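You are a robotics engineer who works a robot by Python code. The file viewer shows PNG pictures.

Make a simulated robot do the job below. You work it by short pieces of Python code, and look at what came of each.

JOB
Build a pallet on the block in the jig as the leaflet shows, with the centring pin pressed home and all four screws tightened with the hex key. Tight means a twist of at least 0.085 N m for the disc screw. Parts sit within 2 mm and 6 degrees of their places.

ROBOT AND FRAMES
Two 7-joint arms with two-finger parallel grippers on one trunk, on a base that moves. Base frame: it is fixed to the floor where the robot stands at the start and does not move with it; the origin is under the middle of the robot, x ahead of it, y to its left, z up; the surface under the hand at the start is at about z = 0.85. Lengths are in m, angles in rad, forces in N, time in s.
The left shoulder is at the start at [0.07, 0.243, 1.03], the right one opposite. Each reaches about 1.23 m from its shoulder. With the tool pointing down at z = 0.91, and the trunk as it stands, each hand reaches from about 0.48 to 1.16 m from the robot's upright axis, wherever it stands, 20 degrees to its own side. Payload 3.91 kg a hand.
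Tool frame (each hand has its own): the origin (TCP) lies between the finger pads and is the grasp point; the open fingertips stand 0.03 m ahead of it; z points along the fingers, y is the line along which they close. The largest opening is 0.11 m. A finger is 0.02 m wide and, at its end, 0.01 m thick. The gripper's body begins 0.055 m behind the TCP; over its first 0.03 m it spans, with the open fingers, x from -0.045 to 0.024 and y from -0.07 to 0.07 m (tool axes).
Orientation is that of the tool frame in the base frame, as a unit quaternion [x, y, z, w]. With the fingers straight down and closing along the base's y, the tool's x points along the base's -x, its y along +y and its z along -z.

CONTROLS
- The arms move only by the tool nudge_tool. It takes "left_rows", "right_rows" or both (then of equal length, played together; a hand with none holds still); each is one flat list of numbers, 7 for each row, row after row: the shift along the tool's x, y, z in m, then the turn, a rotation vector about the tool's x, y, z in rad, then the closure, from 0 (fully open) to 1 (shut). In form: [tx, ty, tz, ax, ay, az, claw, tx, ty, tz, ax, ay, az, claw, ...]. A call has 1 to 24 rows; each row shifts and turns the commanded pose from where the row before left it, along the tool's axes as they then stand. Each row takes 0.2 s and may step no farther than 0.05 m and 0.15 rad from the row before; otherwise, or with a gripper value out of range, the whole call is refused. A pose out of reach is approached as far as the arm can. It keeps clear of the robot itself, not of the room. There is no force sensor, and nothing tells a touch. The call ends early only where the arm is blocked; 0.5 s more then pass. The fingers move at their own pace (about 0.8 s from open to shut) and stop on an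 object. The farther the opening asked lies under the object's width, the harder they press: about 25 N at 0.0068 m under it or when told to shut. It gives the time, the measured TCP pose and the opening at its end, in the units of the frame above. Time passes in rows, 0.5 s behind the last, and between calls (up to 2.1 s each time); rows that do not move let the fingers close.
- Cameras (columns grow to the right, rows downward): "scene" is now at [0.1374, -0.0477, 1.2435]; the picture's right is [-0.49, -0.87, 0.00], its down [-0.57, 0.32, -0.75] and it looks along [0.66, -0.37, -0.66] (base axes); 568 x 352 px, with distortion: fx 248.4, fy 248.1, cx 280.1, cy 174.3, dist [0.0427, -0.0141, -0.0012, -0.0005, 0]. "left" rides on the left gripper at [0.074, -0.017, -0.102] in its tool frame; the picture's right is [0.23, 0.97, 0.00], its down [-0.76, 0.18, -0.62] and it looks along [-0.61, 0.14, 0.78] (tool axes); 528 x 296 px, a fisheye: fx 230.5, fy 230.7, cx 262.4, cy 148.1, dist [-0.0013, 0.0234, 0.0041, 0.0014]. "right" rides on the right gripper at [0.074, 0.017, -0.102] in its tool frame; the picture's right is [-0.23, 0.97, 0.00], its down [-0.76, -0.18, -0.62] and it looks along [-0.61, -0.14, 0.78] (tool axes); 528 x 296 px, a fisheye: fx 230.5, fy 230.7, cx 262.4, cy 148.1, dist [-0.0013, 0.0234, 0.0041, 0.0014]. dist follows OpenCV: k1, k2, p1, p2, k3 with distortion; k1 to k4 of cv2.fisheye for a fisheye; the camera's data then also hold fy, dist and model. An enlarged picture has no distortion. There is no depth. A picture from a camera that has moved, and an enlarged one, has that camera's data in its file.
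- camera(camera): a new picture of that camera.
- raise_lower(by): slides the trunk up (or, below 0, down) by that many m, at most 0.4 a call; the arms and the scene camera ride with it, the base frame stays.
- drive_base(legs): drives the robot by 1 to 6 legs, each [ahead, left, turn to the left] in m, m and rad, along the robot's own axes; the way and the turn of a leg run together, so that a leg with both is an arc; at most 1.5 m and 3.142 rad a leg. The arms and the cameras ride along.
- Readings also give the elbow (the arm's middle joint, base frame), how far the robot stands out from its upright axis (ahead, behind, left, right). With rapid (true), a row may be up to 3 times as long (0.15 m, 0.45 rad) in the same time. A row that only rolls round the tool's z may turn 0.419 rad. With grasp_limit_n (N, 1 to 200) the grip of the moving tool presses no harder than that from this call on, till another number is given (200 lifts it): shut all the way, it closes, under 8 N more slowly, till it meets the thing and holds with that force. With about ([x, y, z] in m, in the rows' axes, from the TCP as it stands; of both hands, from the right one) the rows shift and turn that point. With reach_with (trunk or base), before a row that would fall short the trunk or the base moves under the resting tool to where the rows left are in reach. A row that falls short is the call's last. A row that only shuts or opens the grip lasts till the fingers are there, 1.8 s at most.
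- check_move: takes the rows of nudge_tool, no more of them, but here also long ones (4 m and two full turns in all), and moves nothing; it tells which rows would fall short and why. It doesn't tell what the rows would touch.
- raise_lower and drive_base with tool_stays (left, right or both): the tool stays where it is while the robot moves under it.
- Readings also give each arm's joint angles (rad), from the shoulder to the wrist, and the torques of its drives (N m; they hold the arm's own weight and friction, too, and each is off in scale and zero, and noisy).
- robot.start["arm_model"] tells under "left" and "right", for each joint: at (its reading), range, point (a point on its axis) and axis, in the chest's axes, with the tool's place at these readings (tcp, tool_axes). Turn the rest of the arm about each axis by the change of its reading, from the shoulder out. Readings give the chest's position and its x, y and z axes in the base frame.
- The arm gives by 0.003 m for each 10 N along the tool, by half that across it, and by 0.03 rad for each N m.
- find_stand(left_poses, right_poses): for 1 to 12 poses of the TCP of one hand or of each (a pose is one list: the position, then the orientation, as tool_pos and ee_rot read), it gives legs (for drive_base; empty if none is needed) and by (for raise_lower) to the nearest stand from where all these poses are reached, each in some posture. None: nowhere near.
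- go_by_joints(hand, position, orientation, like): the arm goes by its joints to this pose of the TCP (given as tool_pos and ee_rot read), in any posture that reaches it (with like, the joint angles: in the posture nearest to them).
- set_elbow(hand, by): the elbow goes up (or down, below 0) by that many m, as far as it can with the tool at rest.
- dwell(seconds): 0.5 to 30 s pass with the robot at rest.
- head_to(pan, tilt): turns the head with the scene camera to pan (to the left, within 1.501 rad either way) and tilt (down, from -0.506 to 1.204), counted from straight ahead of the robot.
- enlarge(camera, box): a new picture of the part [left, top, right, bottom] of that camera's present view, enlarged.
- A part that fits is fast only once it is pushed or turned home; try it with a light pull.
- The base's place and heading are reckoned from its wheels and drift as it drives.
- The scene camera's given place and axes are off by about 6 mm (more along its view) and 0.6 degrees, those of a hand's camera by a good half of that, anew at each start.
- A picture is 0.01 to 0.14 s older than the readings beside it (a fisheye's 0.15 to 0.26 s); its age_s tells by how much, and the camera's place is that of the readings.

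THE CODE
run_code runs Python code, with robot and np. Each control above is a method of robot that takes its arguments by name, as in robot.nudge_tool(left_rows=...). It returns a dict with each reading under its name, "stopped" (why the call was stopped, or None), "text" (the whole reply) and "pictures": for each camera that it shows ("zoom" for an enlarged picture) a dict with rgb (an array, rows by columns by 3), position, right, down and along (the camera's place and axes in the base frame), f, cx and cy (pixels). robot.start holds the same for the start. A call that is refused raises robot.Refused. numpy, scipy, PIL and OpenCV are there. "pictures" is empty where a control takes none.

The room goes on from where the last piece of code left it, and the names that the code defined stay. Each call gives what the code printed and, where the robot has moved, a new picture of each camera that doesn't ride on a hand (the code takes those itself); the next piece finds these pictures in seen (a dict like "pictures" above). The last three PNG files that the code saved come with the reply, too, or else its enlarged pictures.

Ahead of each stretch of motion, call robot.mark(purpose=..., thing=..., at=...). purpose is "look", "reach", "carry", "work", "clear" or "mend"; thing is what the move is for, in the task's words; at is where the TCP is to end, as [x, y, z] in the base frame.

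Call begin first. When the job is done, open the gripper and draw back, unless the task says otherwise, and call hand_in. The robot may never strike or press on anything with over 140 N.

Request:
begin()

```text
The code runs in /workdir/runs/start0.
t: 0.0
left_tool_pos: [0.8042, -0.0128, 1.1955]
left_ee_rot: [0.001, 1.0, 0.001, -0.001]
left_width: 0.1099
left_joint angles: [1.822, 0.326, -1.234, 1.388, 1.742, -2.012, 1.14]
left_joint torques: [48.49, -1.79, 8.97, -2.5, -0.11, 0.57, -0.17]
left_elbow: [0.575, 0.3845, 1.173]
right_tool_pos: [0.509, -0.5377, 1.2114]
right_ee_rot: [0.0, 1.0, -0.001, -0.001]
right_width: 0.1099
right_joint angles: [0.244, 2.119, 0.145, 1.962, 2.222, -1.705, 0.41]
right_joint torques: [13.62, 34.76, 15.94, -8.48, 0.3, 0.05, 0.14]
right_elbow: [0.0364, -0.6987, 1.3145]
trunk travel left (down, up): [-0.475, 0.465]
robot x, y, heading: [0.0026, -0.0006, 0.002]
stands out: [0.866, 0.27, 0.474, 0.803]
chest position: [0.007, -0.0031, 1.0292]
chest axes: [[1.0, 0.0, -0.0078], [0.0, 1.0, 0.0034], [0.0078, -0.0034, 1.0]]
head pan, tilt: [-0.51, 0.709]
at 0 s; pictures: scene
```

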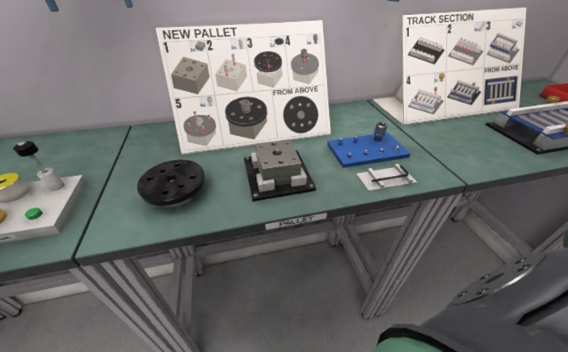

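```python
print(robot.start.keys())
print(robot.start['arm_model'])
a=robot.enlarge(camera='scene',box=[150,15,340,155])
print(a['text'])
b=robot.enlarge(camera='scene',box=[320,110,430,200])
c=robot.enlarge(camera='scene',box=[230,130,330,210])
```

```text
dict_keys(['stopped', 'text', 't', 'left_tool_pos', 'left_ee_rot', 'left_width', 'left_joint angles', 'left_joint torques', 'left_elbow', 'right_tool_pos', 'right_ee_rot', 'right_width', 'right_joint angles', 'right_joint torques', 'right_elbow', 'trunk travel left (down, up)', 'robot x, y, heading', 'stands out', 'chest position', 'chest axes', 'head pan, tilt', 'pictures', 'arm_model'])
{'left': {'at': [1.82177, 0.32707, -1.23447, 1.38754, 1.74236, -2.01184, 1.13918], 'range': [[-1.15192, 2.96706], [-0.40143, 2.56563], [-2.56563, 2.56563], [0.03491, 2.51327], [-2.86234, 2.86234], [-2.00713, 2.00713], [-3.00197, 3.00197]], 'point': [[0.062, 0.1594, 0.0007], [0.062, 0.246, 0.0004], [0.2105, 0.2983, 0.0395], [0.5648, 0.3871, 0.1457], [0.6563, 0.274, 0.2216], [0.7825, -0.004, 0.3699], [0.7833, -0.0043, 0.3149]], 'axis': [[0.0, -1.0, 0.0034], [-0.2559, 0.0033, 0.9667], [-0.9155, -0.3221, -0.2412], [0.344, -0.3156, -0.8843], [-0.372, 0.8189, -0.437], [-0.9082, -0.4184, -0.011], [-0.0146, 0.0055, 0.9999]], 'slides': [False, False, False, False, False, False, False], 'tcp': [0.7853, -0.005, 0.1799], 'tool_axes': [[-0.9999, -0.0001, -0.0146], [0.0, 1.0, -0.0055], [0.0146, -0.0055, -0.9999]]}, 'right': {'at': [0.24417, 2.11796, 0.14451, 1.96192, 2.22093, -1.70501, 0.40945], 'range': [[-1.15192, 2.96706], [-0.40143, 2.56563], [-2.56563, 2.56563], [0.03491, 2.51327], [-2.86234, 2.86234], [-2.00713, 2.00713], [-3.00197, 3.00197]], 'point': [[0.062, -0.1523, 0.0017], [0.062, -0.239, 0.002], [0.0409, -0.3772, 0.0843], [0.0263, -0.697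, 0.2897], [0.1799, -0.6621, 0.3354], [0.4878, -0.5279, 0.3845], [0.4886, -0.5282, 0.3295]], 'axis': [[0.0, -1.0, 0.0034], [-0.9684, -0.0008, -0.2492], [-0.1297, -0.8522, 0.5068], [-0.35, 0.5176, 0.7807], [0.9071, 0.3953, 0.1446], [0.398, -0.9173, 0.0113], [0.0145, -0.006, -0.9999]], 'slides': [False, False, False, False, False, False, False], 'tcp': [0.4905, -0.529, 0.1945], 'tool_axes': [[-0.9999, 0.0, -0.0145], [0.0001, 1.0, -0.006], [0.0145, -0.006, -0.9999]]}}
2.55 times; it has an f, cx and cy of its own
at 0 s; pictures: 002_zoom.png, 003_zoom.png, 004_zoom.png
```

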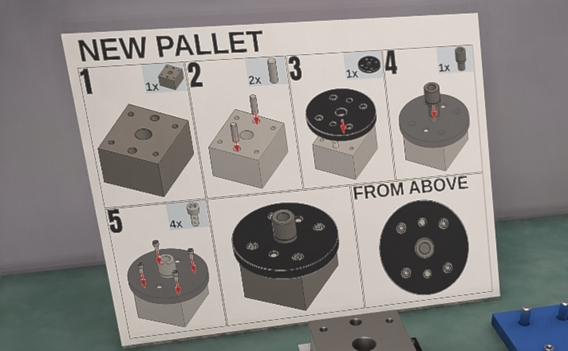

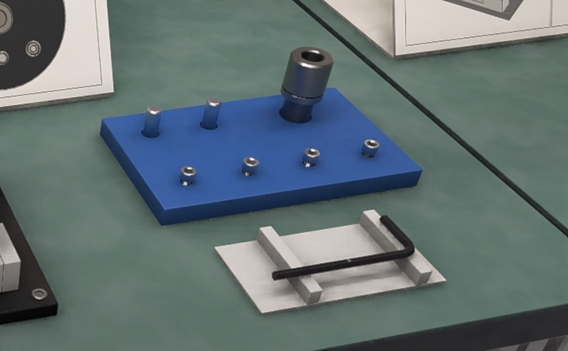

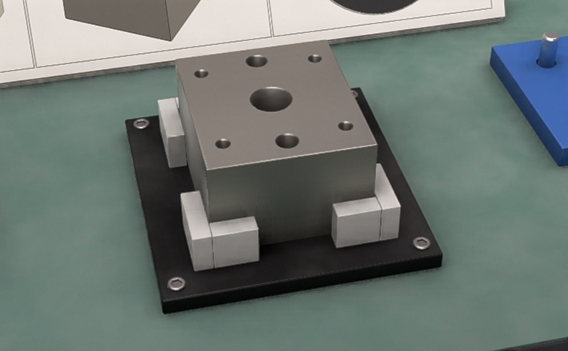

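```python
a=robot.enlarge(camera='scene',box=[160,35,250,100])
b=robot.enlarge(camera='scene',box=[240,30,330,95])
c=robot.enlarge(camera='scene',box=[215,85,335,150])
```

```text
at 0 s; pictures: 005_zoom.png, 006_zoom.png, 007_zoom.png
```

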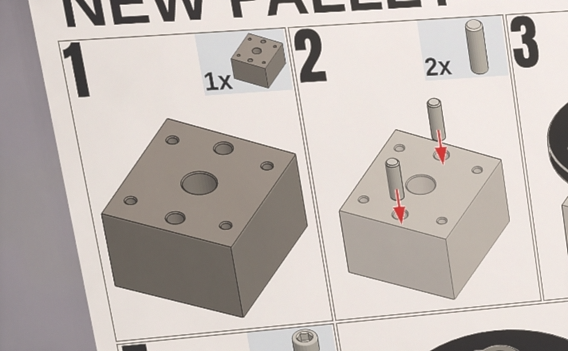

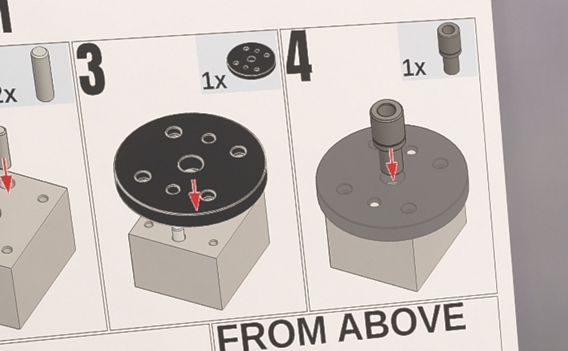

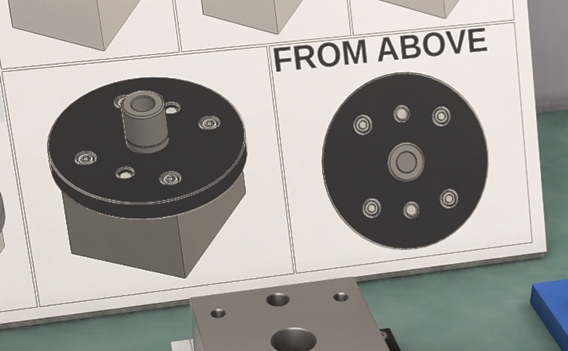

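```python
a=robot.enlarge(camera='scene',box=[125,150,220,215])
b=robot.enlarge(camera='scene',box=[160,90,250,155])
c=robot.camera(camera='right')
from PIL import Image
Image.fromarray(c['pictures']['right']['rgb']).save('r.png')
print({k:v for k,v in c['pictures']['right'].items() if k!='rgb'})
print({k:v for k,v in a['pictures']['zoom'].items() if k!='rgb'})
print({k:v for k,v in robot.start['pictures']['scene'].items() if k!='rgb'})
Image.fromarray(a['pictures']['zoom']['rgb']).save('a.png')
Image.fromarray(b['pictures']['zoom']['rgb']).save('b.png')
```

```text
{'position': array([ 0.4353, -0.5199,  1.3109]), 'right': array([2.281e-01, 9.736e-01, 1.000e-04]), 'down': array([ 0.763 , -0.1789,  0.6211]), 'along': array([ 0.6047, -0.1416, -0.7838]), 'f': 230.5, 'cx': 262.4, 'cy': 148.1, 'fy': 230.7, 'dist': array([-0.0013,  0.0234,  0.0041,  0.0014]), 'model': 'fisheye', 'age_s': 0.255}
{'position': array([ 0.1374, -0.0477,  1.2435]), 'right': array([-4.879e-01, -8.729e-01,  8.000e-04]), 'down': array([-0.5739,  0.3201, -0.7538]), 'along': array([ 0.6577, -0.3682, -0.6571]), 'f': 1343.8, 'cx': 859.5, 'cy': 130.9, 'age_s': 0.041}
{'position': array([ 0.1374, -0.0477,  1.2435]), 'right': array([-4.879e-01, -8.729e-01,  8.000e-04]), 'down': array([-0.5739,  0.3201, -0.7538]), 'along': array([ 0.6577, -0.3682, -0.6571]), 'f': 248.4, 'cx': 280.1, 'cy': 174.3, 'fy': 248.1, 'dist': array([ 0.0427, -0.0141, -0.0012, -0.0005,  0.    ]), 'model': 'radial', 'age_s': 0.041}
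at 0 s; pictures: r.png, a.png, b.png
```

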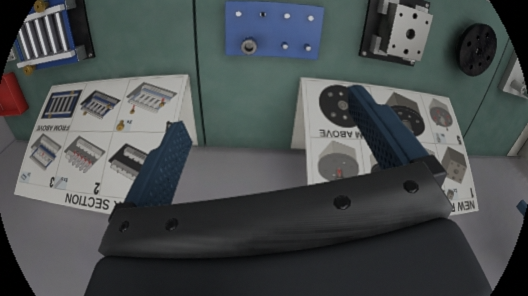

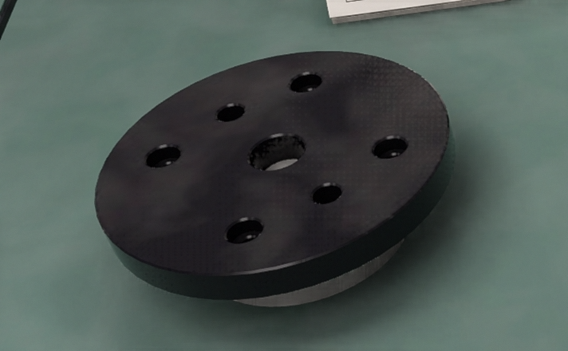

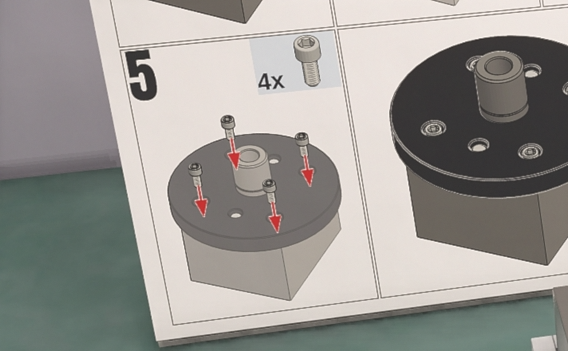

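```python
import cv2, pickle
from scipy.spatial.transform import Rotation as Rot
np.set_printoptions(precision=4,suppress=True,linewidth=150)
def Rc(p):
    M=np.array([p['right'],p['down'],p['along']]).T
    U,S,Vt=np.linalg.svd(M); return U@Vt
def ray(p,uv):
    u,v=uv; fy=p.get('fy',p['f'])
    m=p.get('model')
    K=np.array([[p['f'],0,p['cx']],[0,fy,p['cy']],[0,0,1.]])
    if m=='fisheye':
        x=cv2.fisheye.undistortPoints(np.array([[[u,v]]],float),K,np.array(p['dist'],float))[0,0]
    elif m=='radial':
        x=cv2.undistortPoints(np.array([[[u,v]]],float),K,np.array(p['dist'],float))[0,0]
    else: x=[(u-p['cx'])/p['f'],(v-p['cy'])/fy]
    d=Rc(p)@np.array([x[0],x[1],1.]); return np.array(p['position'],float),d/np.linalg.norm(d)
def proj(p,X):
    X=np.atleast_2d(X); Y=(X-p['position'])@Rc(p); fy=p.get('fy',p['f'])
    K=np.array([[p['f'],0,p['cx']],[0,fy,p['cy']],[0,0,1.]]); m=p.get('model')
    if m=='fisheye': r=cv2.fisheye.projectPoints(Y[None],np.zeros(3),np.zeros(3),K,np.array(p['dist'],float))[0][0]
    elif m=='radial': r=cv2.projectPoints(Y,np.zeros(3),np.zeros(3),K,np.array(p['dist'],float))[0][:,0]
    else: r=np.c_[Y[:,0]/Y[:,2]*p['f']+p['cx'],Y[:,1]/Y[:,2]*fy+p['cy']]
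    return r
def onz(p,uv,z):
    o,d=ray(p,uv); return o+d*(z-o[2])/d[2]
def tri(*obs):
    A=np.zeros((3,3));b=np.zeros(3);rs=[]
    for p,uv in obs:
        o,d=ray(p,uv);P=np.eye(3)-np.outer(d,d);A+=P;b+=P@o;rs.append((o,P))
    X=np.linalg.solve(A,b); return X,[float(np.linalg.norm(P@(X-o))) for o,P in rs]
def zoom(cam,box,name=None):
    z=robot.enlarge(camera=cam,box=[int(round(x)) for x in box])['pictures']['zoom']
    if name: Image.fromarray(z['rgb']).save(name+'.png')
    return z
def cam(c,name=None,scale=2):
    z=robot.camera(camera=c)['pictures'][c]
    if name:
        im=Image.fromarray(z['rgb']); im.resize((im.width*scale,im.height*scale),Image.BICUBIC).save(name+'.png')
    return z
L0=cam('left','l')
R0=cam('right')
Rb0=zoom('right',[350,0,450,70],'rb')
Rt0=zoom('right',[215,0,335,70],'rt')
```

```text
at 0 s; pictures: l.png, rb.png, rt.png
```

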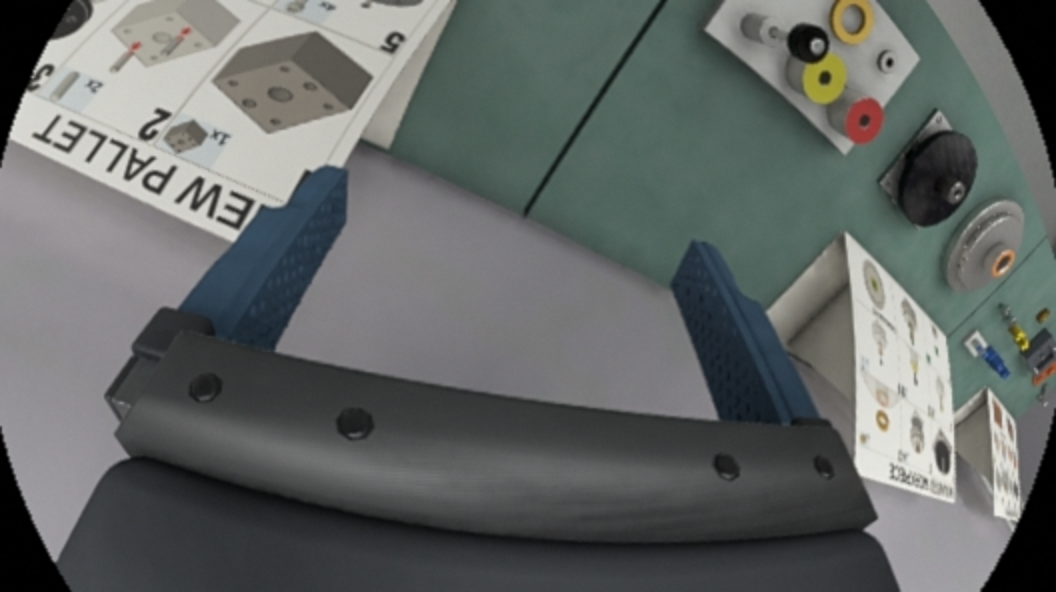

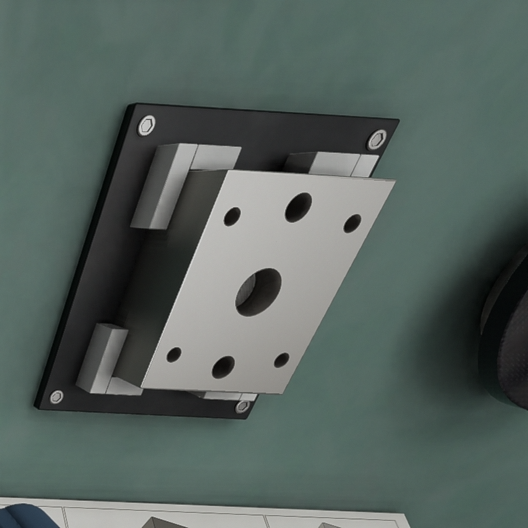

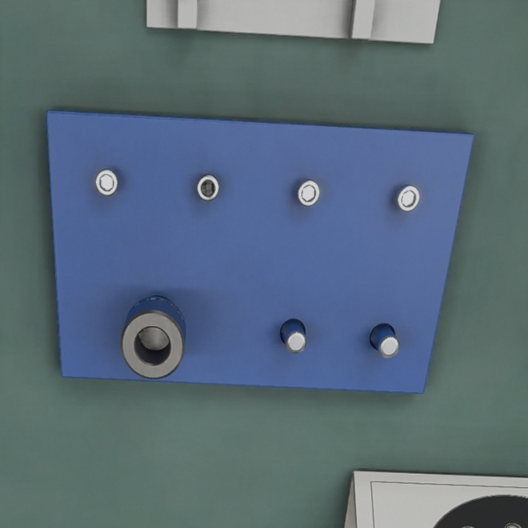

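```python
Sb0=zoom('scene',[243,135,323,185],'sb')
St0=zoom('scene',[325,115,415,171],'st')
Sk0=zoom('scene',[350,155,425,201],'sk')
print(Sb0['rgb'].shape,Sb0['f'],Rb0['f'],Rb0['rgb'].shape)
```

```text
(351, 568, 3) 1743.0 637.3 (528, 528, 3)
at 0 s; pictures: sb.png, st.png, sk.png
```

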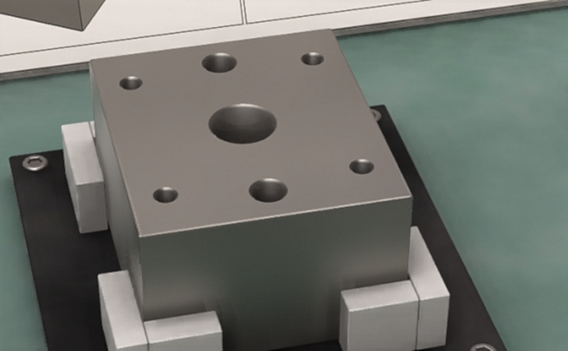

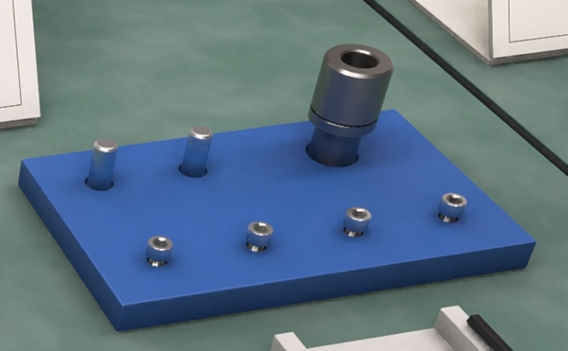

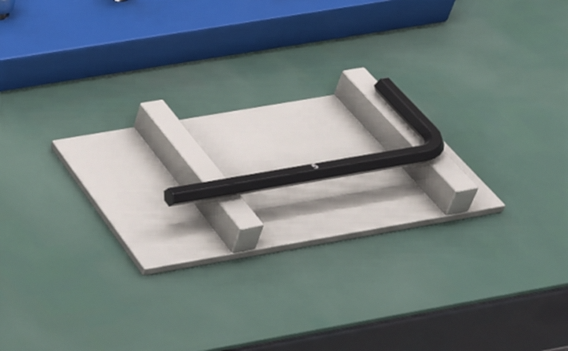

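```python
pts={'nL':((165,194),(352,223)),'nD':((268,190),(298,207)),'nR':((361,166),(232,216)),'fL':((131,83),(281,360)),'fD':((219,62),(223,366)),'fR':((312,59),(174,354)),'C':((242,123),(258,292)),
'cNL':((140,236),(396,180)),'cNR':((412,197),(228,170)),'cFL':((90,60),(286,393)),'cFR':((331,29),(141,388))}
B={}
for k,(a,b) in pts.items():
    X,e=tri((Sb0,a),(Rb0,b));B[k]=X;print(k,X,np.round(e,4))
pts={'d1':((105,145),(389,346)),'d2':((200,132),(295,341)),'pin':((358,60),(152,345)),'s1':((159,243),(408,198)),'s2':((260,228),(308,192)),'s3':((358,214),(207,187)),'s4':((453,200),(106,182)),
'tNL':((122,304),(474,134)),'tNR':((536,241),(47,111)),'tFL':((22,160),(424,393)),'tFR':((396,110),(62,376))}
T={}
for k,(a,b) in pts.items():
    X,e=tri((St0,a),(Rt0,b));T[k]=X;print(k,X,np.round(e,4))
Rd0=zoom('right',[440,10,520,90],'rd')
Sd0=zoom('scene',[128,150,218,212],'sd')
```

```text
nL [ 0.517  -0.2239  0.9144] [0.002 0.002]
nD [ 0.5037 -0.2522  0.9144] [0.0022 0.0022]
nR [ 0.5    -0.2831  0.9145] [0.0023 0.0023]
fL [ 0.5761 -0.2408  0.9142] [0.0025 0.0025]
fD [ 0.572  -0.2717  0.9146] [0.0023 0.0023]
fR [ 0.5589 -0.2999  0.9144] [0.0026 0.0026]
C [ 0.538  -0.2619  0.9144] [0.0023 0.0023]
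cNL [ 0.5034 -0.2087  0.9138] [0.002 0.002]
cNR [ 0.4803 -0.289   0.9137] [0.0025 0.0025]
cFL [ 0.5947 -0.2342  0.915 ] [0.003 0.003]
cFR [ 0.573  -0.3152  0.914 ] [0.0032 0.0032]
d1 [ 0.5514 -0.4612  0.8822] [0.0034 0.0034]
d2 [ 0.5395 -0.5036  0.8818] [0.0031 0.0031]
pin [ 0.5198 -0.5663  0.9089] [0.0034 0.0034]
s1 [ 0.4961 -0.4455  0.8715] [0.003 0.003]
s2 [ 0.4838 -0.4877  0.8717] [0.0032 0.0032]
s3 [ 0.4719 -0.5302  0.8712] [0.0033 0.0033]
s4 [ 0.46   -0.5725  0.8708] [0.0034 0.0034]
tNL [ 0.4802 -0.4147  0.8633] [0.0032 0.0032]
tNR [ 0.4303 -0.5905  0.8622] [0.0039 0.0039]
tFL [ 0.5826 -0.4437  0.8628] [0.0039 0.0039]
tFR [ 0.5328 -0.62    0.8616] [0.0045 0.0045]
at 0 s; pictures: rd.png, sd.png
```

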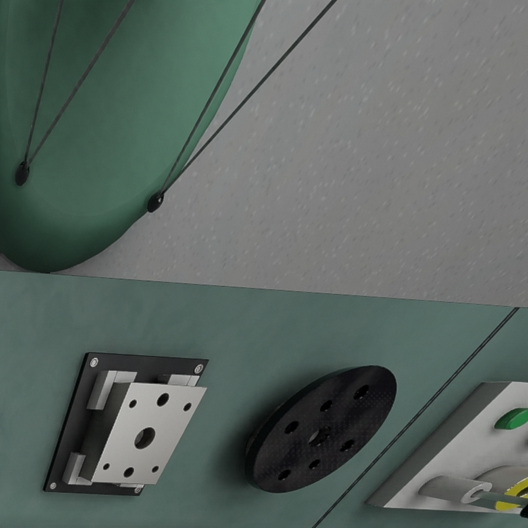

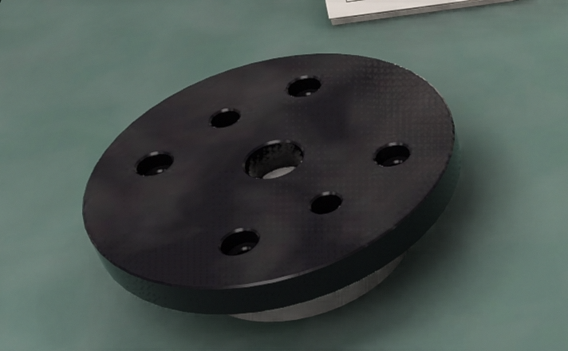

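```python
Rd1=zoom('right',[458,22,497,78],'rd1')
print(Rd1['f'],Rd1['rgb'].shape)
for k,a in {'C':(275,160),'A':(155,163),'dA':(225,118),'B':(304,86),'Cc':(393,154),'dB':(326,202),'D':(239,241)}.items():
    print(k,onz(Sd0,a,0.885))
```

```text
874.5 (528, 528, 3)
C [ 0.5976 -0.0399  0.885 ]
A [0.618  0.0001 0.885 ]
dA [ 0.6326 -0.0278  0.885 ]
B [ 0.6379 -0.0592  0.885 ]
Cc [ 0.5792 -0.0799  0.885 ]
dB [ 0.5647 -0.0516  0.885 ]
D [ 0.5593 -0.02    0.885 ]
at 0 s; pictures: rd1.png
```

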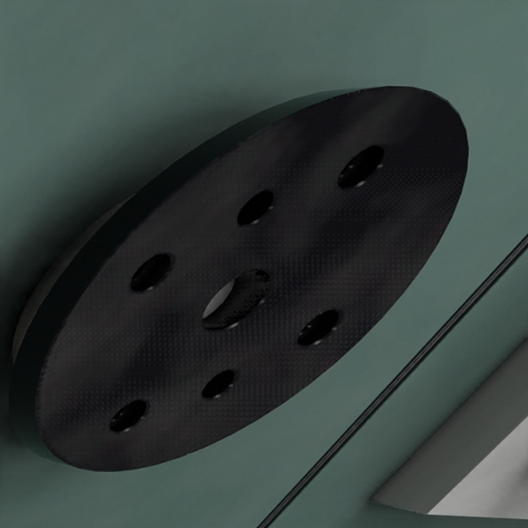

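```python
pts={'C':((275,160),(237,298)),'A':((155,163),(319,327)),'dA':((225,118),(218,383)),'B':((304,86),(128,415)),'Cc':((393,154),(152,272)),'dB':((326,202),(255,207)),'D':((239,241),(361,165))}
D={}
for k,(a,b) in pts.items():
    X,e=tri((Sd0,a),(Rd1,b));D[k]=X;print(k,X,np.round(e,4))
z=np.mean([d[2] for d in D.values()])
for a in [(83,210),(200,287),(300,268),(456,130),(350,53),(200,87)]:
    X=onz(Sd0,a,z);print(X,np.linalg.norm((X-onz(Sd0,(275,160),z))[:2]))
for a in [(468,150),(400,86),(90,470),(38,420),(350,345)]:
    X=onz(Rd1,a,z);print(X,np.linalg.norm((X-onz(Rd1,(237,298),z))[:2]))
print(np.linalg.norm(D['dA']-D['dB']),np.linalg.norm(B['nD']-B['fD']))
print(np.degrees(np.arctan2(*(D['dA']-D['dB'])[1::-1])),np.degrees(np.arctan2(*(B['fD']-B['nD'])[1::-1])))
# rim thickness
for zz in [0.87,0.872,0.874,0.876]:
    print(zz,np.linalg.norm((onz(Sd0,(205,314),zz)-onz(Sd0,(275,160),z))[:2]))
for zz in [0.85]:
    print(zz,np.linalg.norm((onz(Sd0,(280,321),zz)-onz(Sd0,(275,160),z))[:2]))
for a in [(168,197),(440,152),(383,84)]:
    print(onz(Sk0,a,0.865))
for a in [(53,142),(143,271),(505,206)]:
    print(onz(Sk0,a,0.852))
```

```text
C [ 0.5905 -0.0394  0.8924] [0.0016 0.0016]
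A [ 0.6101 -0.0001  0.8925] [0.0015 0.0015]
dA [ 0.6248 -0.0275  0.8923] [0.0015 0.0015]
B [ 0.6302 -0.0583  0.8924] [0.0017 0.0017]
Cc [ 0.5721 -0.0785  0.8928] [0.0018 0.0018]
dB [ 0.5576 -0.051   0.8924] [0.0013 0.0013]
D [ 0.552  -0.02    0.8923] [0.001 0.001]
[0.5939 0.0253 0.8925] 0.0656139907807646
[ 0.5342 -0.005   0.8925] 0.0642224175218902
[ 0.5269 -0.0363  0.8925] 0.061277044434093965
[ 0.5721 -0.1038  0.8925] 0.06564551270837524
[ 0.6402 -0.0799  0.8925] 0.06568154754433067
[ 0.6469 -0.023   0.8925] 0.06128369260095721
[0.5566 0.0167 0.8925] 0.06453347237172041
[ 0.5293 -0.0213  0.8925] 0.06449101374154743
[ 0.6539 -0.0603  0.8925] 0.06627822396032632
[ 0.625  -0.0934  0.8925] 0.0651643944285952
[0.622  0.019  0.8925] 0.0639980268118657
0.0712328717222604 0.07106864156327172
19.219598236232745 -15.965766877226732
0.87 0.05756684445837563
0.872 0.05904836356449739
0.874 0.060573393337806355
0.876 0.062138730300267835
0.85 0.04184584474745538
[ 0.3965 -0.4284  0.865 ]
[ 0.3712 -0.5151  0.865 ]
[ 0.4023 -0.5262  0.865 ]
[ 0.4419 -0.4285  0.852 ]
[ 0.3854 -0.4118  0.852 ]
[ 0.3526 -0.5279  0.852 ]
at 0 s; pictures: none, as the robot has not moved
```

```python
S0=cam('scene','s')
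Se=zoom('scene',[100,150,330,290],'se')
Rf=zoom('right',[335,70,455,190],'rf')
ang=np.radians(-15.9);U=np.array([np.cos(ang),np.sin(ang),0]);V=np.array([-np.sin(ang),np.cos(ang),0]);Z=np.array([0,0,1.])
for a in [(0,270),(250,289),(517,307)]:
    X=onz(Rd0,a,0.85);print(X,X@U)
print(D['C']@U,B['C']@U,D['C']@V,B['C']@V)
```

```text
[ 0.3614 -0.4032  0.85  ] 0.45804742238285995
[ 0.4355 -0.1446  0.85  ] 0.4584720327563492
[0.517  0.1457 0.85  ] 0.4573366347659112
0.5786602701025477 0.5891595037104623 0.12391065291604272 -0.1045163718496613
at 0 s; pictures: s.png, se.png, rf.png
```

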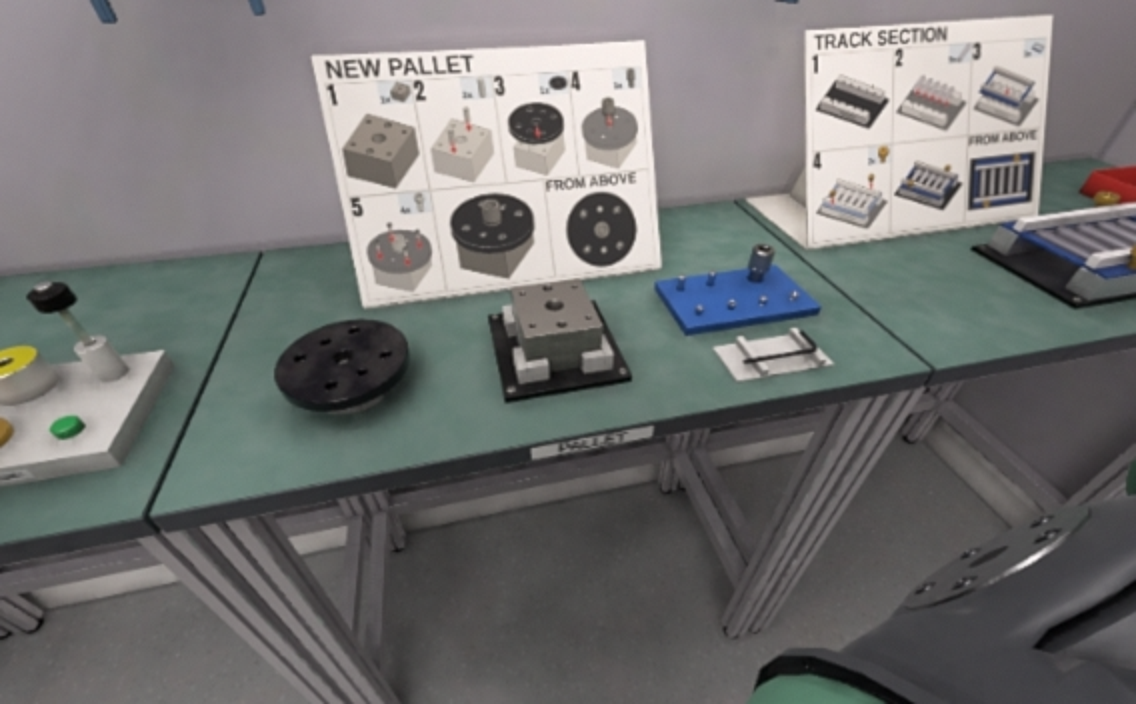

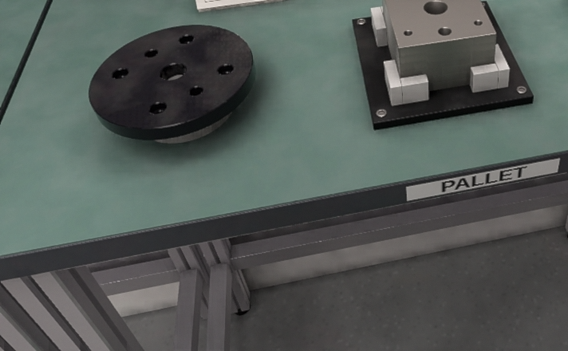

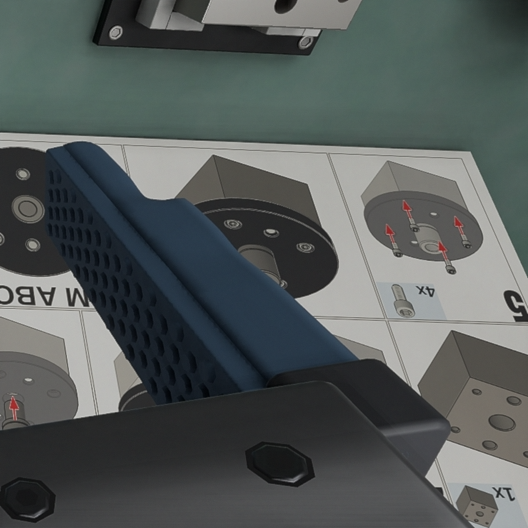

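```python
for n,a,b in [('BL',(181,153),None),('BR',(330.5,134.5),(303,78))]:
    X=onz(S0,a,0.85);print(n,X,X@U,X@V)
# top corners: assume same v as the bottom corners
for a,vv in [((156,27.5),onz(S0,(181,153),0.85)@V),((322,20.5),onz(S0,(330.5,134.5),0.85)@V)]:
    o,d=ray(S0,a);t=(vv-o@V)/(d@V);X=o+t*d;print(X,X@U)
print(tri((S0,(322,20.5)),(R0,(309,212))))
ST={'last':robot.start}
def Rz(a): return Rot.from_rotvec([0,0,a]).as_matrix()
def ori(head_deg,tilt_deg=0):
    # tool down, camera on the side opposite to the heading; tilt>0 leans the fingers toward the heading
    return Rz(np.radians(head_deg))@Rot.from_rotvec([0,-np.radians(tilt_deg),0]).as_matrix()@np.diag([-1.,1,-1])
def meas(h,r=None):
    r=r or ST['last']; return np.array(r[h+'_tool_pos'],float),Rot.from_quat(r[h+'_ee_rot']).as_matrix()
CMD={h:[*meas(h),0.0] for h in('left','right')}
def rows_from(p0,R0_,seq):
    out=[];p,R=p0,R0_
    for q,Q,c in seq:
        out+=list(R.T@(q-p))+list(Rot.from_matrix(R.T@Q).as_rotvec())+[float(np.clip(c,0,1))];p,R=q,Q
    return [float(x) for x in out]
def claw(w): return 1-w/0.11
def pose(p,R): return [float(x) for x in list(p)+list(Rot.from_matrix(R).as_quat())]
Dc=D['C'].copy();Bc=B['C'].copy()
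def dgrip(c,alpha,tilt=20,r=0.052,dz=0.02):
    a=np.array([np.cos(np.radians(alpha)),np.sin(np.radians(alpha)),0])
    return (c+a*r+Z*dz,ori(alpha+180,tilt)),(c-a*r+Z*dz,ori(alpha,tilt))
Lp=[];Rp=[]
for c,al in [(Dc,95),(Bc+Z*0.012,60)]:
    l,r=dgrip(c,al);Lp.append(pose(*l));Rp.append(pose(*r))
for X in [T['d1'],T['s4'],T['pin'],Bc,np.array([0.385,-0.47,0.865])]:
    Rp.append(pose(X+Z*0.02,ori(-16)))
print(robot.find_stand(left_poses=Lp,right_poses=Rp)['text'])
for h,P in(('left',Lp),('right',Rp)):
  for q in P[:2]:
    r=robot.check_move(**{h+'_rows':rows_from(*CMD[h][:2],[(np.array(q[:3]),Rot.from_quat(q[3:]).as_matrix(),0)])});print(h,r['text'])
```

```text
BL [ 0.7341 -0.0807  0.85  ] 0.7281338896241428 0.12349879649216017
BR [ 0.6147 -0.4849  0.85  ] 0.724055014334857 -0.29791864581164634
[ 0.8916 -0.1256  1.1075] 0.8918810954322959
[ 0.7652 -0.5277  1.1097] 0.8805047030703621
(array([ 0.7374, -0.5126,  1.1095]), [0.0072760973687144405, 0.007276097368714459])
legs: []
by: -0.1
left every row is in reach
left every row is in reach
right every row is in reach
right every row is in reach
at 0 s; pictures: scene
```

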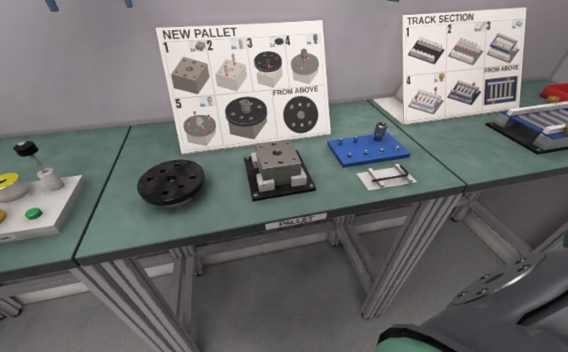

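```python
for q in Rp[2:]:
    r=robot.check_move(right_rows=rows_from(*CMD['right'][:2],[(np.array(q[:3]),Rot.from_quat(q[3:]).as_matrix(),0)]));print(np.round(q[:3],3),r['text'])
AM=robot.start['arm_model']
def fk(h,q,full=False):
    m=AM[h];R=np.eye(3);t=np.zeros(3);pts=[]
    for i in range(7):
        a=np.array(m['axis'][i]);a=a/np.linalg.norm(a);p=np.array(m['point'][i])
        pts.append(R@p+t)
        Ri=Rot.from_rotvec(a*(q[i]-m['at'][i])).as_matrix()
        t=t+R@(p-Ri@p);R=R@Ri
    P=R@np.array(m['tcp'])+t;Q=R@np.array(m['tool_axes']).T
    return (P,Q,pts) if full else (P,Q)
def chest(r=None):
    r=r or ST['last'];return np.array(r['chest position']),np.array(r['chest axes']).T
for h in('left','right'):
    P,Q=fk(h,robot.start[h+'_joint angles']);c,A=chest();print(h,c+A@P,meas(h)[0]);print(A@Q)
```

```text
[ 0.551 -0.461  0.902] every row is in reach
[ 0.46  -0.572  0.891] every row is in reach
[ 0.52  -0.566  0.929] every row is in reach
[ 0.538 -0.262  0.934] every row is in reach
[ 0.385 -0.47   0.885] right hand would fall short: row 1 (row 1: joint 4 at its end (1 is at the shoulder); short by 0.009 m and 0.0 rad; the last pose is in reach with the trunk moved by -0.05 m; with reach_with the robot looks for a place from which the rows are in reach)
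left [ 0.7932 -0.0096  1.2032] [ 0.8042 -0.0128  1.1955]
[[-1.      0.0005  0.0076]
 [ 0.0005  1.     -0.0018]
 [-0.0076 -0.0018 -1.    ]]
right [ 0.4989 -0.5323  1.2185] [ 0.509  -0.5377  1.2114]
[[-1.      0.0004  0.0065]
 [ 0.0004  1.     -0.0027]
 [-0.0065 -0.0027 -1.    ]]
at 0 s; pictures: scene
```

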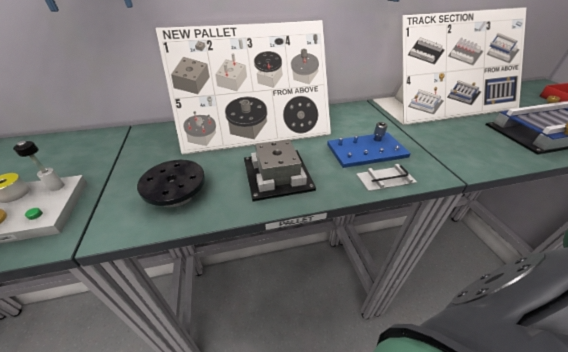

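```python
from scipy.spatial.transform import Slerp
LOG=[]
def plan(h,wps,n=None,vmax=0.04,wmax=0.13,blend=0.02):
    # wps: list of (p,R,claw); smooth path through them with rounded corners
    P=[CMD[h][0]]+[np.array(w[0],float) for w in wps];Rs=[CMD[h][1]]+[w[1] for w in wps];C=[CMD[h][2]]+[w[2] for w in wps]
    d=[max(np.linalg.norm(P[i+1]-P[i])/vmax,Rot.from_matrix(Rs[i].T@Rs[i+1]).magnitude()/wmax,1e-3) for i in range(len(wps))]
    s=np.r_[0,np.cumsum(d)];tot=s[-1]
    if n is None: n=max(2,int(np.ceil(tot*1.25+1)))
    k=np.arange(n)+0.5;v=np.minimum(1,np.minimum(k,n-k)/min(2.5,n/2));tt=np.cumsum(v)/v.sum()*tot;tt[-1]=tot
    sl=Slerp(s,Rot.from_matrix(np.array(Rs)));P=np.array(P)
    def at(t): return np.array([np.interp(t,s,P[:,j]) for j in range(3)])
    out=[]
    for t in tt:
        b=min(blend/vmax,t,tot-t);p=np.mean([at(t+e*b) for e in np.linspace(-1,1,7)],0)
        out.append((p,sl(min(t,tot)).as_matrix(),float(np.interp(t,s,C))))
    return out
def show(r,hs=('left','right')):
    for h in hs:
        p,R=meas(h,r);e=p-CMD[h][0];w=Rot.from_matrix(R@CMD[h][1].T).as_rotvec()
        print(h,'pos',p,'err mm',np.round(e*1000,1),'rot err',np.round(w,4),'w',r[h+'_width'],'\n   q',r[h+'_joint angles'],'tau',r[h+'_joint torques'])
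    print('t',r['t'],'stopped',r['stopped'],'chest',r['chest position'])
def play(left=None,right=None,quiet=False,**kw):
    S={h:s for h,s in(('left',left),('right',right)) if s is not None};N=len(list(S.values())[0])
    for i in range(0,N,24):
        a={h+'_rows':rows_from(CMD[h][0],CMD[h][1],s[i:i+24]) for h,s in S.items()}
        r=robot.nudge_tool(**a,**kw);ST['last']=r;LOG.append(r)
        for h,s in S.items(): CMD[h]=list(s[i:i+24][-1])
        if r['stopped']: print(r['text']);break
    if not quiet: show(r,S.keys())
    return r
def chk(left=None,right=None):
    S={h:s for h,s in(('left',left),('right',right)) if s is not None}
    print(robot.check_move(**{h+'_rows':rows_from(CMD[h][0],CMD[h][1],s[:24]) for h,s in S.items()})['text'])
def mark(purpose,thing,at): robot.mark(purpose=purpose,thing=thing,at=[float(x) for x in at])
RD=ori(-16)
CMD['right'][1]=ori(0);CMD['left'][1]=ori(0)
p=np.r_[T['d1'][:2],0.95]
s=plan('right',[(p,RD,claw(0.03))]);print(len(s));chk(right=s)
mark('reach','first dowel',np.r_[T['d1'][:2],0.903])
r=play(right=s);print(r['text'])
H1=cam('right','h')
```

```text
10
every row is in reach
right pos [ 0.5508 -0.46    0.9519] err mm [-0.6  1.2  1.9] rot err [ 0.0045  0.0034 -0.0077] w 0.0301 
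   q [-0.105, 2.093, 0.082, 2.218, 1.976, -1.232, 0.913] tau [20.86, 32.71, 15.69, -6.95, 0.22, 0.14, 0.11]
t 3.7 stopped None chest [0.0085, -0.0029, 1.0301]
t: 3.7
left_tool_pos: [0.8037, -0.0126, 1.1957]
left_ee_rot: [0.001, 1.0, 0.001, -0.001]
left_width: 0.1099
left_joint angles: [1.822, 0.328, -1.234, 1.391, 1.744, -2.012, 1.141]
left_joint torques: [49.11, -0.76, 7.75, -0.31, 0.09, 0.07, 0.01]
left_elbow: [0.5737, 0.3812, 1.1736]
right_tool_pos: [0.5508, -0.46, 0.9519]
right_ee_rot: [0.143, 0.99, 0.002, -0.002]
right_width: 0.0301
right_joint angles: [-0.105, 2.093, 0.082, 2.218, 1.976, -1.232, 0.913]
right_joint torques: [20.86, 32.71, 15.69, -6.95, 0.22, 0.14, 0.11]
right_elbow: [0.1342, -0.71, 1.3019]
right joints allow a turn about the tool's z of: [2.443, -4.014]
trunk travel left (down, up): [-0.475, 0.465]
robot x, y, heading: [0.0026, -0.0006, 0.002]
stands out: [0.865, 0.27, 0.474, 0.814]
chest position: [0.0085, -0.0029, 1.0301]
chest axes: [[1.0, 0.0, -0.0083], [0.0, 1.0, 0.0032], [0.0083, -0.0032, 1.0]]
head pan, tilt: [-0.51, 0.709]
at 4 s; pictures: scene, h.png
```

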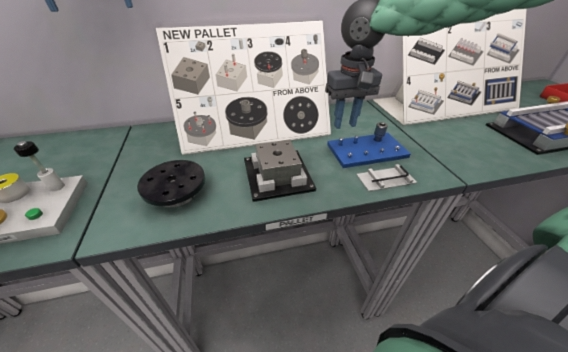

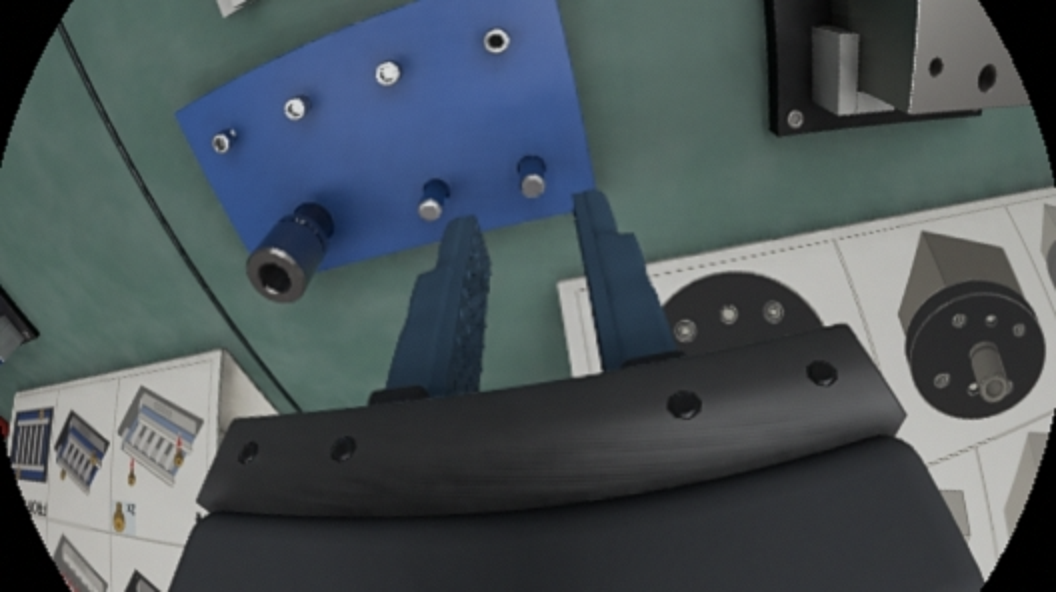

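```python
print(r['right_tool_pos'],r['right_ee_rot'],{k:v for k,v in H1.items() if k!='rgb'})
def zat(c,X,half,name=None,p=None,asp=1.0):
    p=p or cam(c);u,v=proj(p,X)[0];W,Hh=(568,352) if c=='scene' else (528,296)
    return zoom(c,[max(0,u-half*asp),max(0,v-half),min(W,u+half*asp),min(Hh,v+half)],name)
Z1=zoom('right',[205,60,325,150],'z1');print({k:v for k,v in Z1.items() if k!='rgb'})
Z1s=zoom('scene',[315,100,395,160],'z1s')
Z1b=zoom('right',[85,0,305,160],'z1b')
print(robot.camera(camera='right')['right_tool_pos'] if 'right_tool_pos' in robot.camera(camera='right') else robot.camera(camera='right').keys())
```

```text
[0.5508, -0.46, 0.9519] [0.143, 0.99, 0.002, -0.002] {'position': array([ 0.4836, -0.4216,  1.0541]), 'right': array([0.4903, 0.8716, 0.0008]), 'down': array([ 0.6838, -0.3851,  0.6198]), 'along': array([ 0.5405, -0.3032, -0.7848]), 'f': 230.5, 'cx': 262.4, 'cy': 148.1, 'fy': 230.7, 'dist': array([-0.0013,  0.0234,  0.0041,  0.0014]), 'model': 'fisheye', 'age_s': 0.242}
{'position': array([ 0.4836, -0.4216,  1.0541]), 'right': array([0.4903, 0.8716, 0.0008]), 'down': array([ 0.6838, -0.3851,  0.6198]), 'along': array([ 0.5405, -0.3032, -0.7848]), 'f': 942.0, 'cx': 251.8, 'cy': 453.8, 'age_s': 0.242}
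dict_keys(['stopped', 'text', 'taken', 'pictures'])
at 4 s; pictures: z1.png, z1s.png, z1b.png
```

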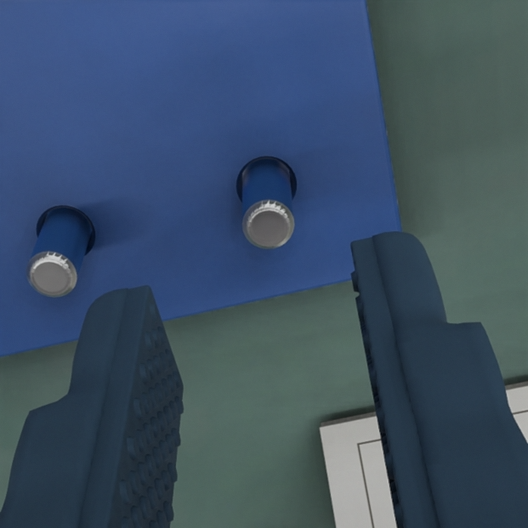

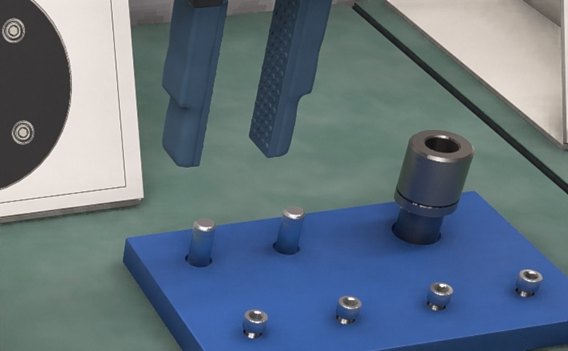

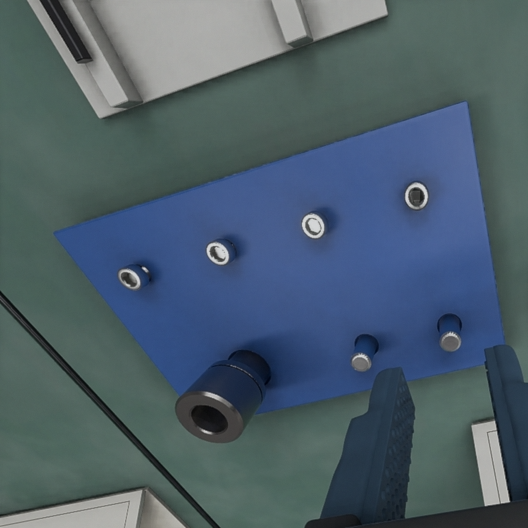

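```python
from scipy.optimize import least_squares
p,R=meas('right')
for x in(0.01,-0.01):
    for y in(-0.015,0.015):
        X=p+R@np.array([x,y,0.03]);print(x,y,proj(Z1,X),proj(Z1s,X))
print(R.T@(H1['position']-p),R.T@Rc(H1)); p0,R0_=meas('right',robot.start);print(R0_.T@(R0['position']-p0),R0_.T@Rc(R0))
print(proj(Z1,T['d1']),proj(Z1,T['d2']),proj(Z1s,T['d1']))
print(tri((Z1,(268.5,225)),(Rt0,(389,346))),tri((Z1,(268.5,225)),(St0,(105,145))))
print(Z1s['position'],Z1s['along'],Sb0['position'],Sb0['along'])
```

```text
0.01 -0.015 [[140.6531 285.8309]] [[252.4162 152.5438]]
0.01 0.015 [[329.4256 246.6489]] [[187.5337 160.1634]]
-0.01 -0.015 [[175.4596 388.4423]] [[233.1761 130.1626]]
-0.01 0.015 [[350.4275 355.1026]] [[169.6365 137.4287]]
[ 0.0758  0.0182 -0.1018] [[-0.2235 -0.762  -0.6078]
 [ 0.9747 -0.1738 -0.1406]
 [ 0.0015 -0.6238  0.7816]]
[ 0.0739  0.0176 -0.0994] [[-0.2281 -0.7618 -0.6063]
 [ 0.9736 -0.1801 -0.14  ]
 [-0.0025 -0.6222  0.7828]]
[[244.7587 223.2237]] [[ 32.9831 270.7391]] [[197.4584 220.7744]]
(array([ 0.556 , -0.4584,  0.8769]), [0.00016528691381895126, 0.00016528691381916135]) (array([ 0.5504, -0.4593,  0.8831]), [0.0038336339146026127, 0.003833633914602474])
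[ 0.1381 -0.0474  1.2443] [ 0.6573 -0.3684 -0.6574] [ 0.1374 -0.0477  1.2435] [ 0.6577 -0.3682 -0.6571]
at 4 s; pictures: none, as the robot has not moved
```

```python
def cray(p,uv): return Rc(p).T@ray(p,uv)[1]
def look_mount(sy):
    al=np.array([-0.6055,-0.1405*sy,0.7833]);al/=np.linalg.norm(al);rt=np.cross(Z,al);rt=-rt/np.linalg.norm(rt)
    return np.array([0.074,0.017*sy,-0.102]),np.array([rt,np.cross(al,rt),al]).T
MN={'right':look_mount(1),'left':look_mount(-1)};print(MN)
pl,Rl=meas('left');L1=cam('left');print(Rl.T@(L1['position']-pl));pl,Rl=meas('left',robot.start);print(Rl.T@(L0['position']-pl),Rl.T@Rc(L0))
Zf=zoom('right',[215,85,325,150],'zf')
im=Image.fromarray(Rf['rgb']).crop((20,110,260,350)).resize((720,720),Image.BICUBIC);im.save('rf2.png')
im=Image.fromarray(Z1['rgb']).crop((0,200,528,480)).resize((1056,560),Image.BICUBIC).point(lambda v:min(255,v*2));im.save('z12.png')
```

```text
{'right': (array([ 0.074,  0.017, -0.102]), array([[-0.226 , -0.7631, -0.6055],
       [ 0.9741, -0.1771, -0.1405],
       [-0.    , -0.6216,  0.7833]])), 'left': (array([ 0.074, -0.017, -0.102]), array([[ 0.226 , -0.7631, -0.6055],
       [ 0.9741,  0.1771,  0.1405],
       [-0.    , -0.6216,  0.7833]]))}
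[ 0.0749 -0.0172 -0.1012]
[ 0.075  -0.0171 -0.1011] [[ 0.2291 -0.761  -0.607 ]
 [ 0.9734  0.1791  0.143 ]
 [-0.0001 -0.6236  0.7818]]
at 4 s; pictures: zf.png, rf2.png, z12.png
```

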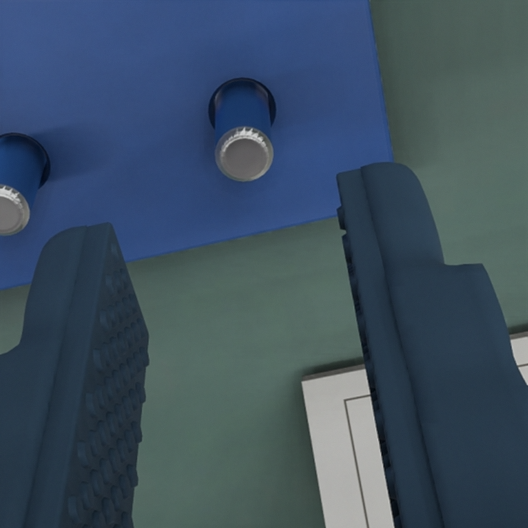

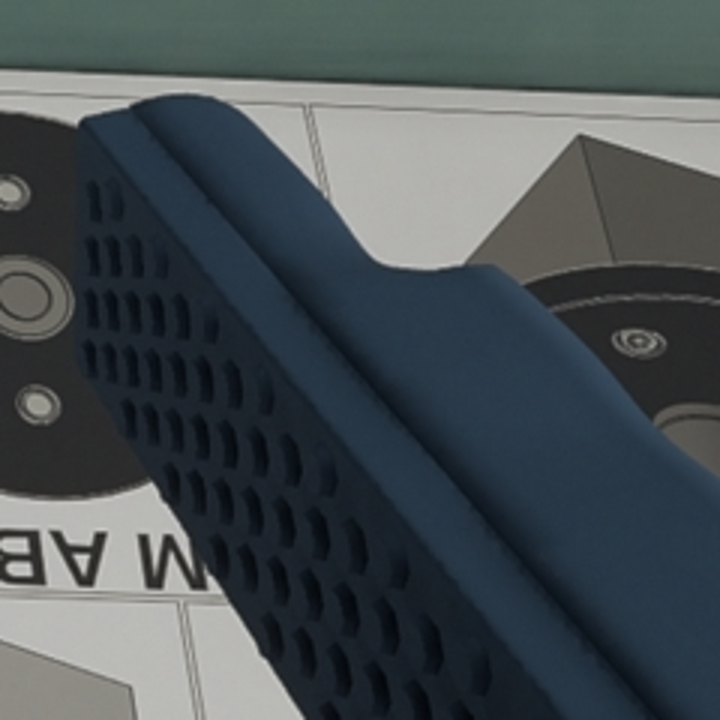

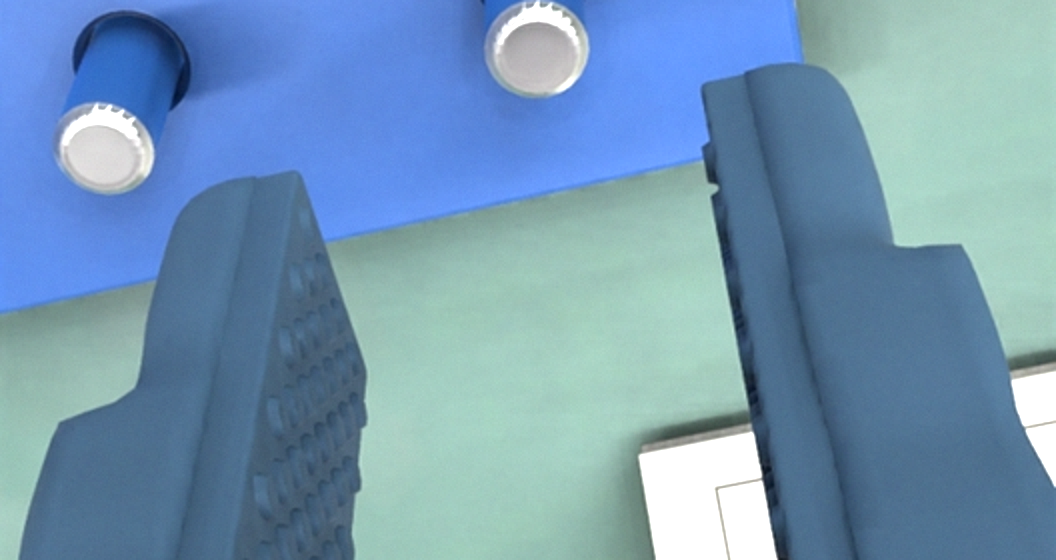

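```python
def trays(rs):
    A=np.zeros((3,3));b=np.zeros(3)
    for o,d in rs: P=np.eye(3)-np.outer(d,d);A+=P;b+=P@o
    X=np.linalg.solve(A,b);return X,[round(float(np.linalg.norm(np.cross(X-o,d))),5) for o,d in rs]
o,M=MN['right'];Y=np.array([0,1.,0])
tipP=trays([(o-Y*0.01505,M@cray(Z1,(351.5,242.5))),(o-Y*0.05495,M@cray(Rf,(46.7,150.3)))])
stP=trays([(o-Y*0.01505,M@cray(Z1,(480.5,322.5))),(o-Y*0.05495,M@cray(Rf,(184.7,198.5)))]);print(tipP,stP)
for uv,z in[((149,285.5),tipP[0][2]),((30,411),stP[0][2]),((183,385),tipP[0][2])]:
    d=M@cray(Z1,uv);print(o+d*(z-o[2])/d[2]+Y*0.01505)
VIEWS={};OBS=[]
def vid(c,p):
    k=(c,)+tuple(np.round(p['position'],5))+tuple(np.round(p['along'],4))
    if k not in VIEWS: VIEWS[k]=(c,np.array(p['position']),Rc(p))
    return k
def add(c,p,d,sig=1.2):
    for n,uv in d.items(): OBS.append((vid(c,p),n,cray(p,uv),sig/p['f']))
bp={'nL':((165,194),(352,223)),'nD':((268,190),(298,207)),'nR':((361,166),(232,216)),'fL':((131,83),(281,360)),'fD':((219,62),(223,366)),'fR':((312,59),(174,354)),'C':((242,123),(258,292)),
'cNL':((140,236),(396,180)),'cNR':((412,197),(228,170)),'cFL':((90,60),(286,393)),'cFR':((331,29),(141,388))}
add('scene',Sb0,{k:v[0] for k,v in bp.items()});add('right',Rb0,{k:v[1] for k,v in bp.items()})
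tp={'d1':((105,145),(389,346)),'d2':((200,132),(295,341)),'pin':((358,60),(152,345)),'s1':((159,243),(408,198)),'s2':((260,228),(308,192)),'s3':((358,214),(207,187)),'s4':((453,200),(106,182)),
'tNL':((122,304),(474,134)),'tNR':((536,241),(47,111)),'tFL':((22,160),(424,393)),'tFR':((396,110),(62,376))}
add('scene',St0,{k:v[0] for k,v in tp.items()});add('right',Rt0,{k:v[1] for k,v in tp.items()})
add('scene',Sd0,{'D'+k:v[0] for k,v in pts.items()},2);add('right',Rd1,{'D'+k:v[1] for k,v in pts.items()},2)
add('right',Z1,{'d1':(268.5,227),'d2':(52,276)})
add('right',Z1b,{'s1':(416,196),'s2':(314,226),'s3':(218,253),'s4':(130,278),'pin':(210,418),'tNL':(467,101),'tNR':(54,232)})
Z1c=zoom('right',[380,0,515,75],'z1c')
```

```text
(array([0.0097, 0.0023, 0.0275]), [2e-05, 2e-05]) (array([ 0.0104,  0.0158, -0.002 ]), [3e-05, 3e-05])
[0.0096 0.0009 0.0275]
[ 0.0102 -0.0125 -0.002 ]
[-0.0093  0.001   0.0275]
at 4 s; pictures: z1c.png
```

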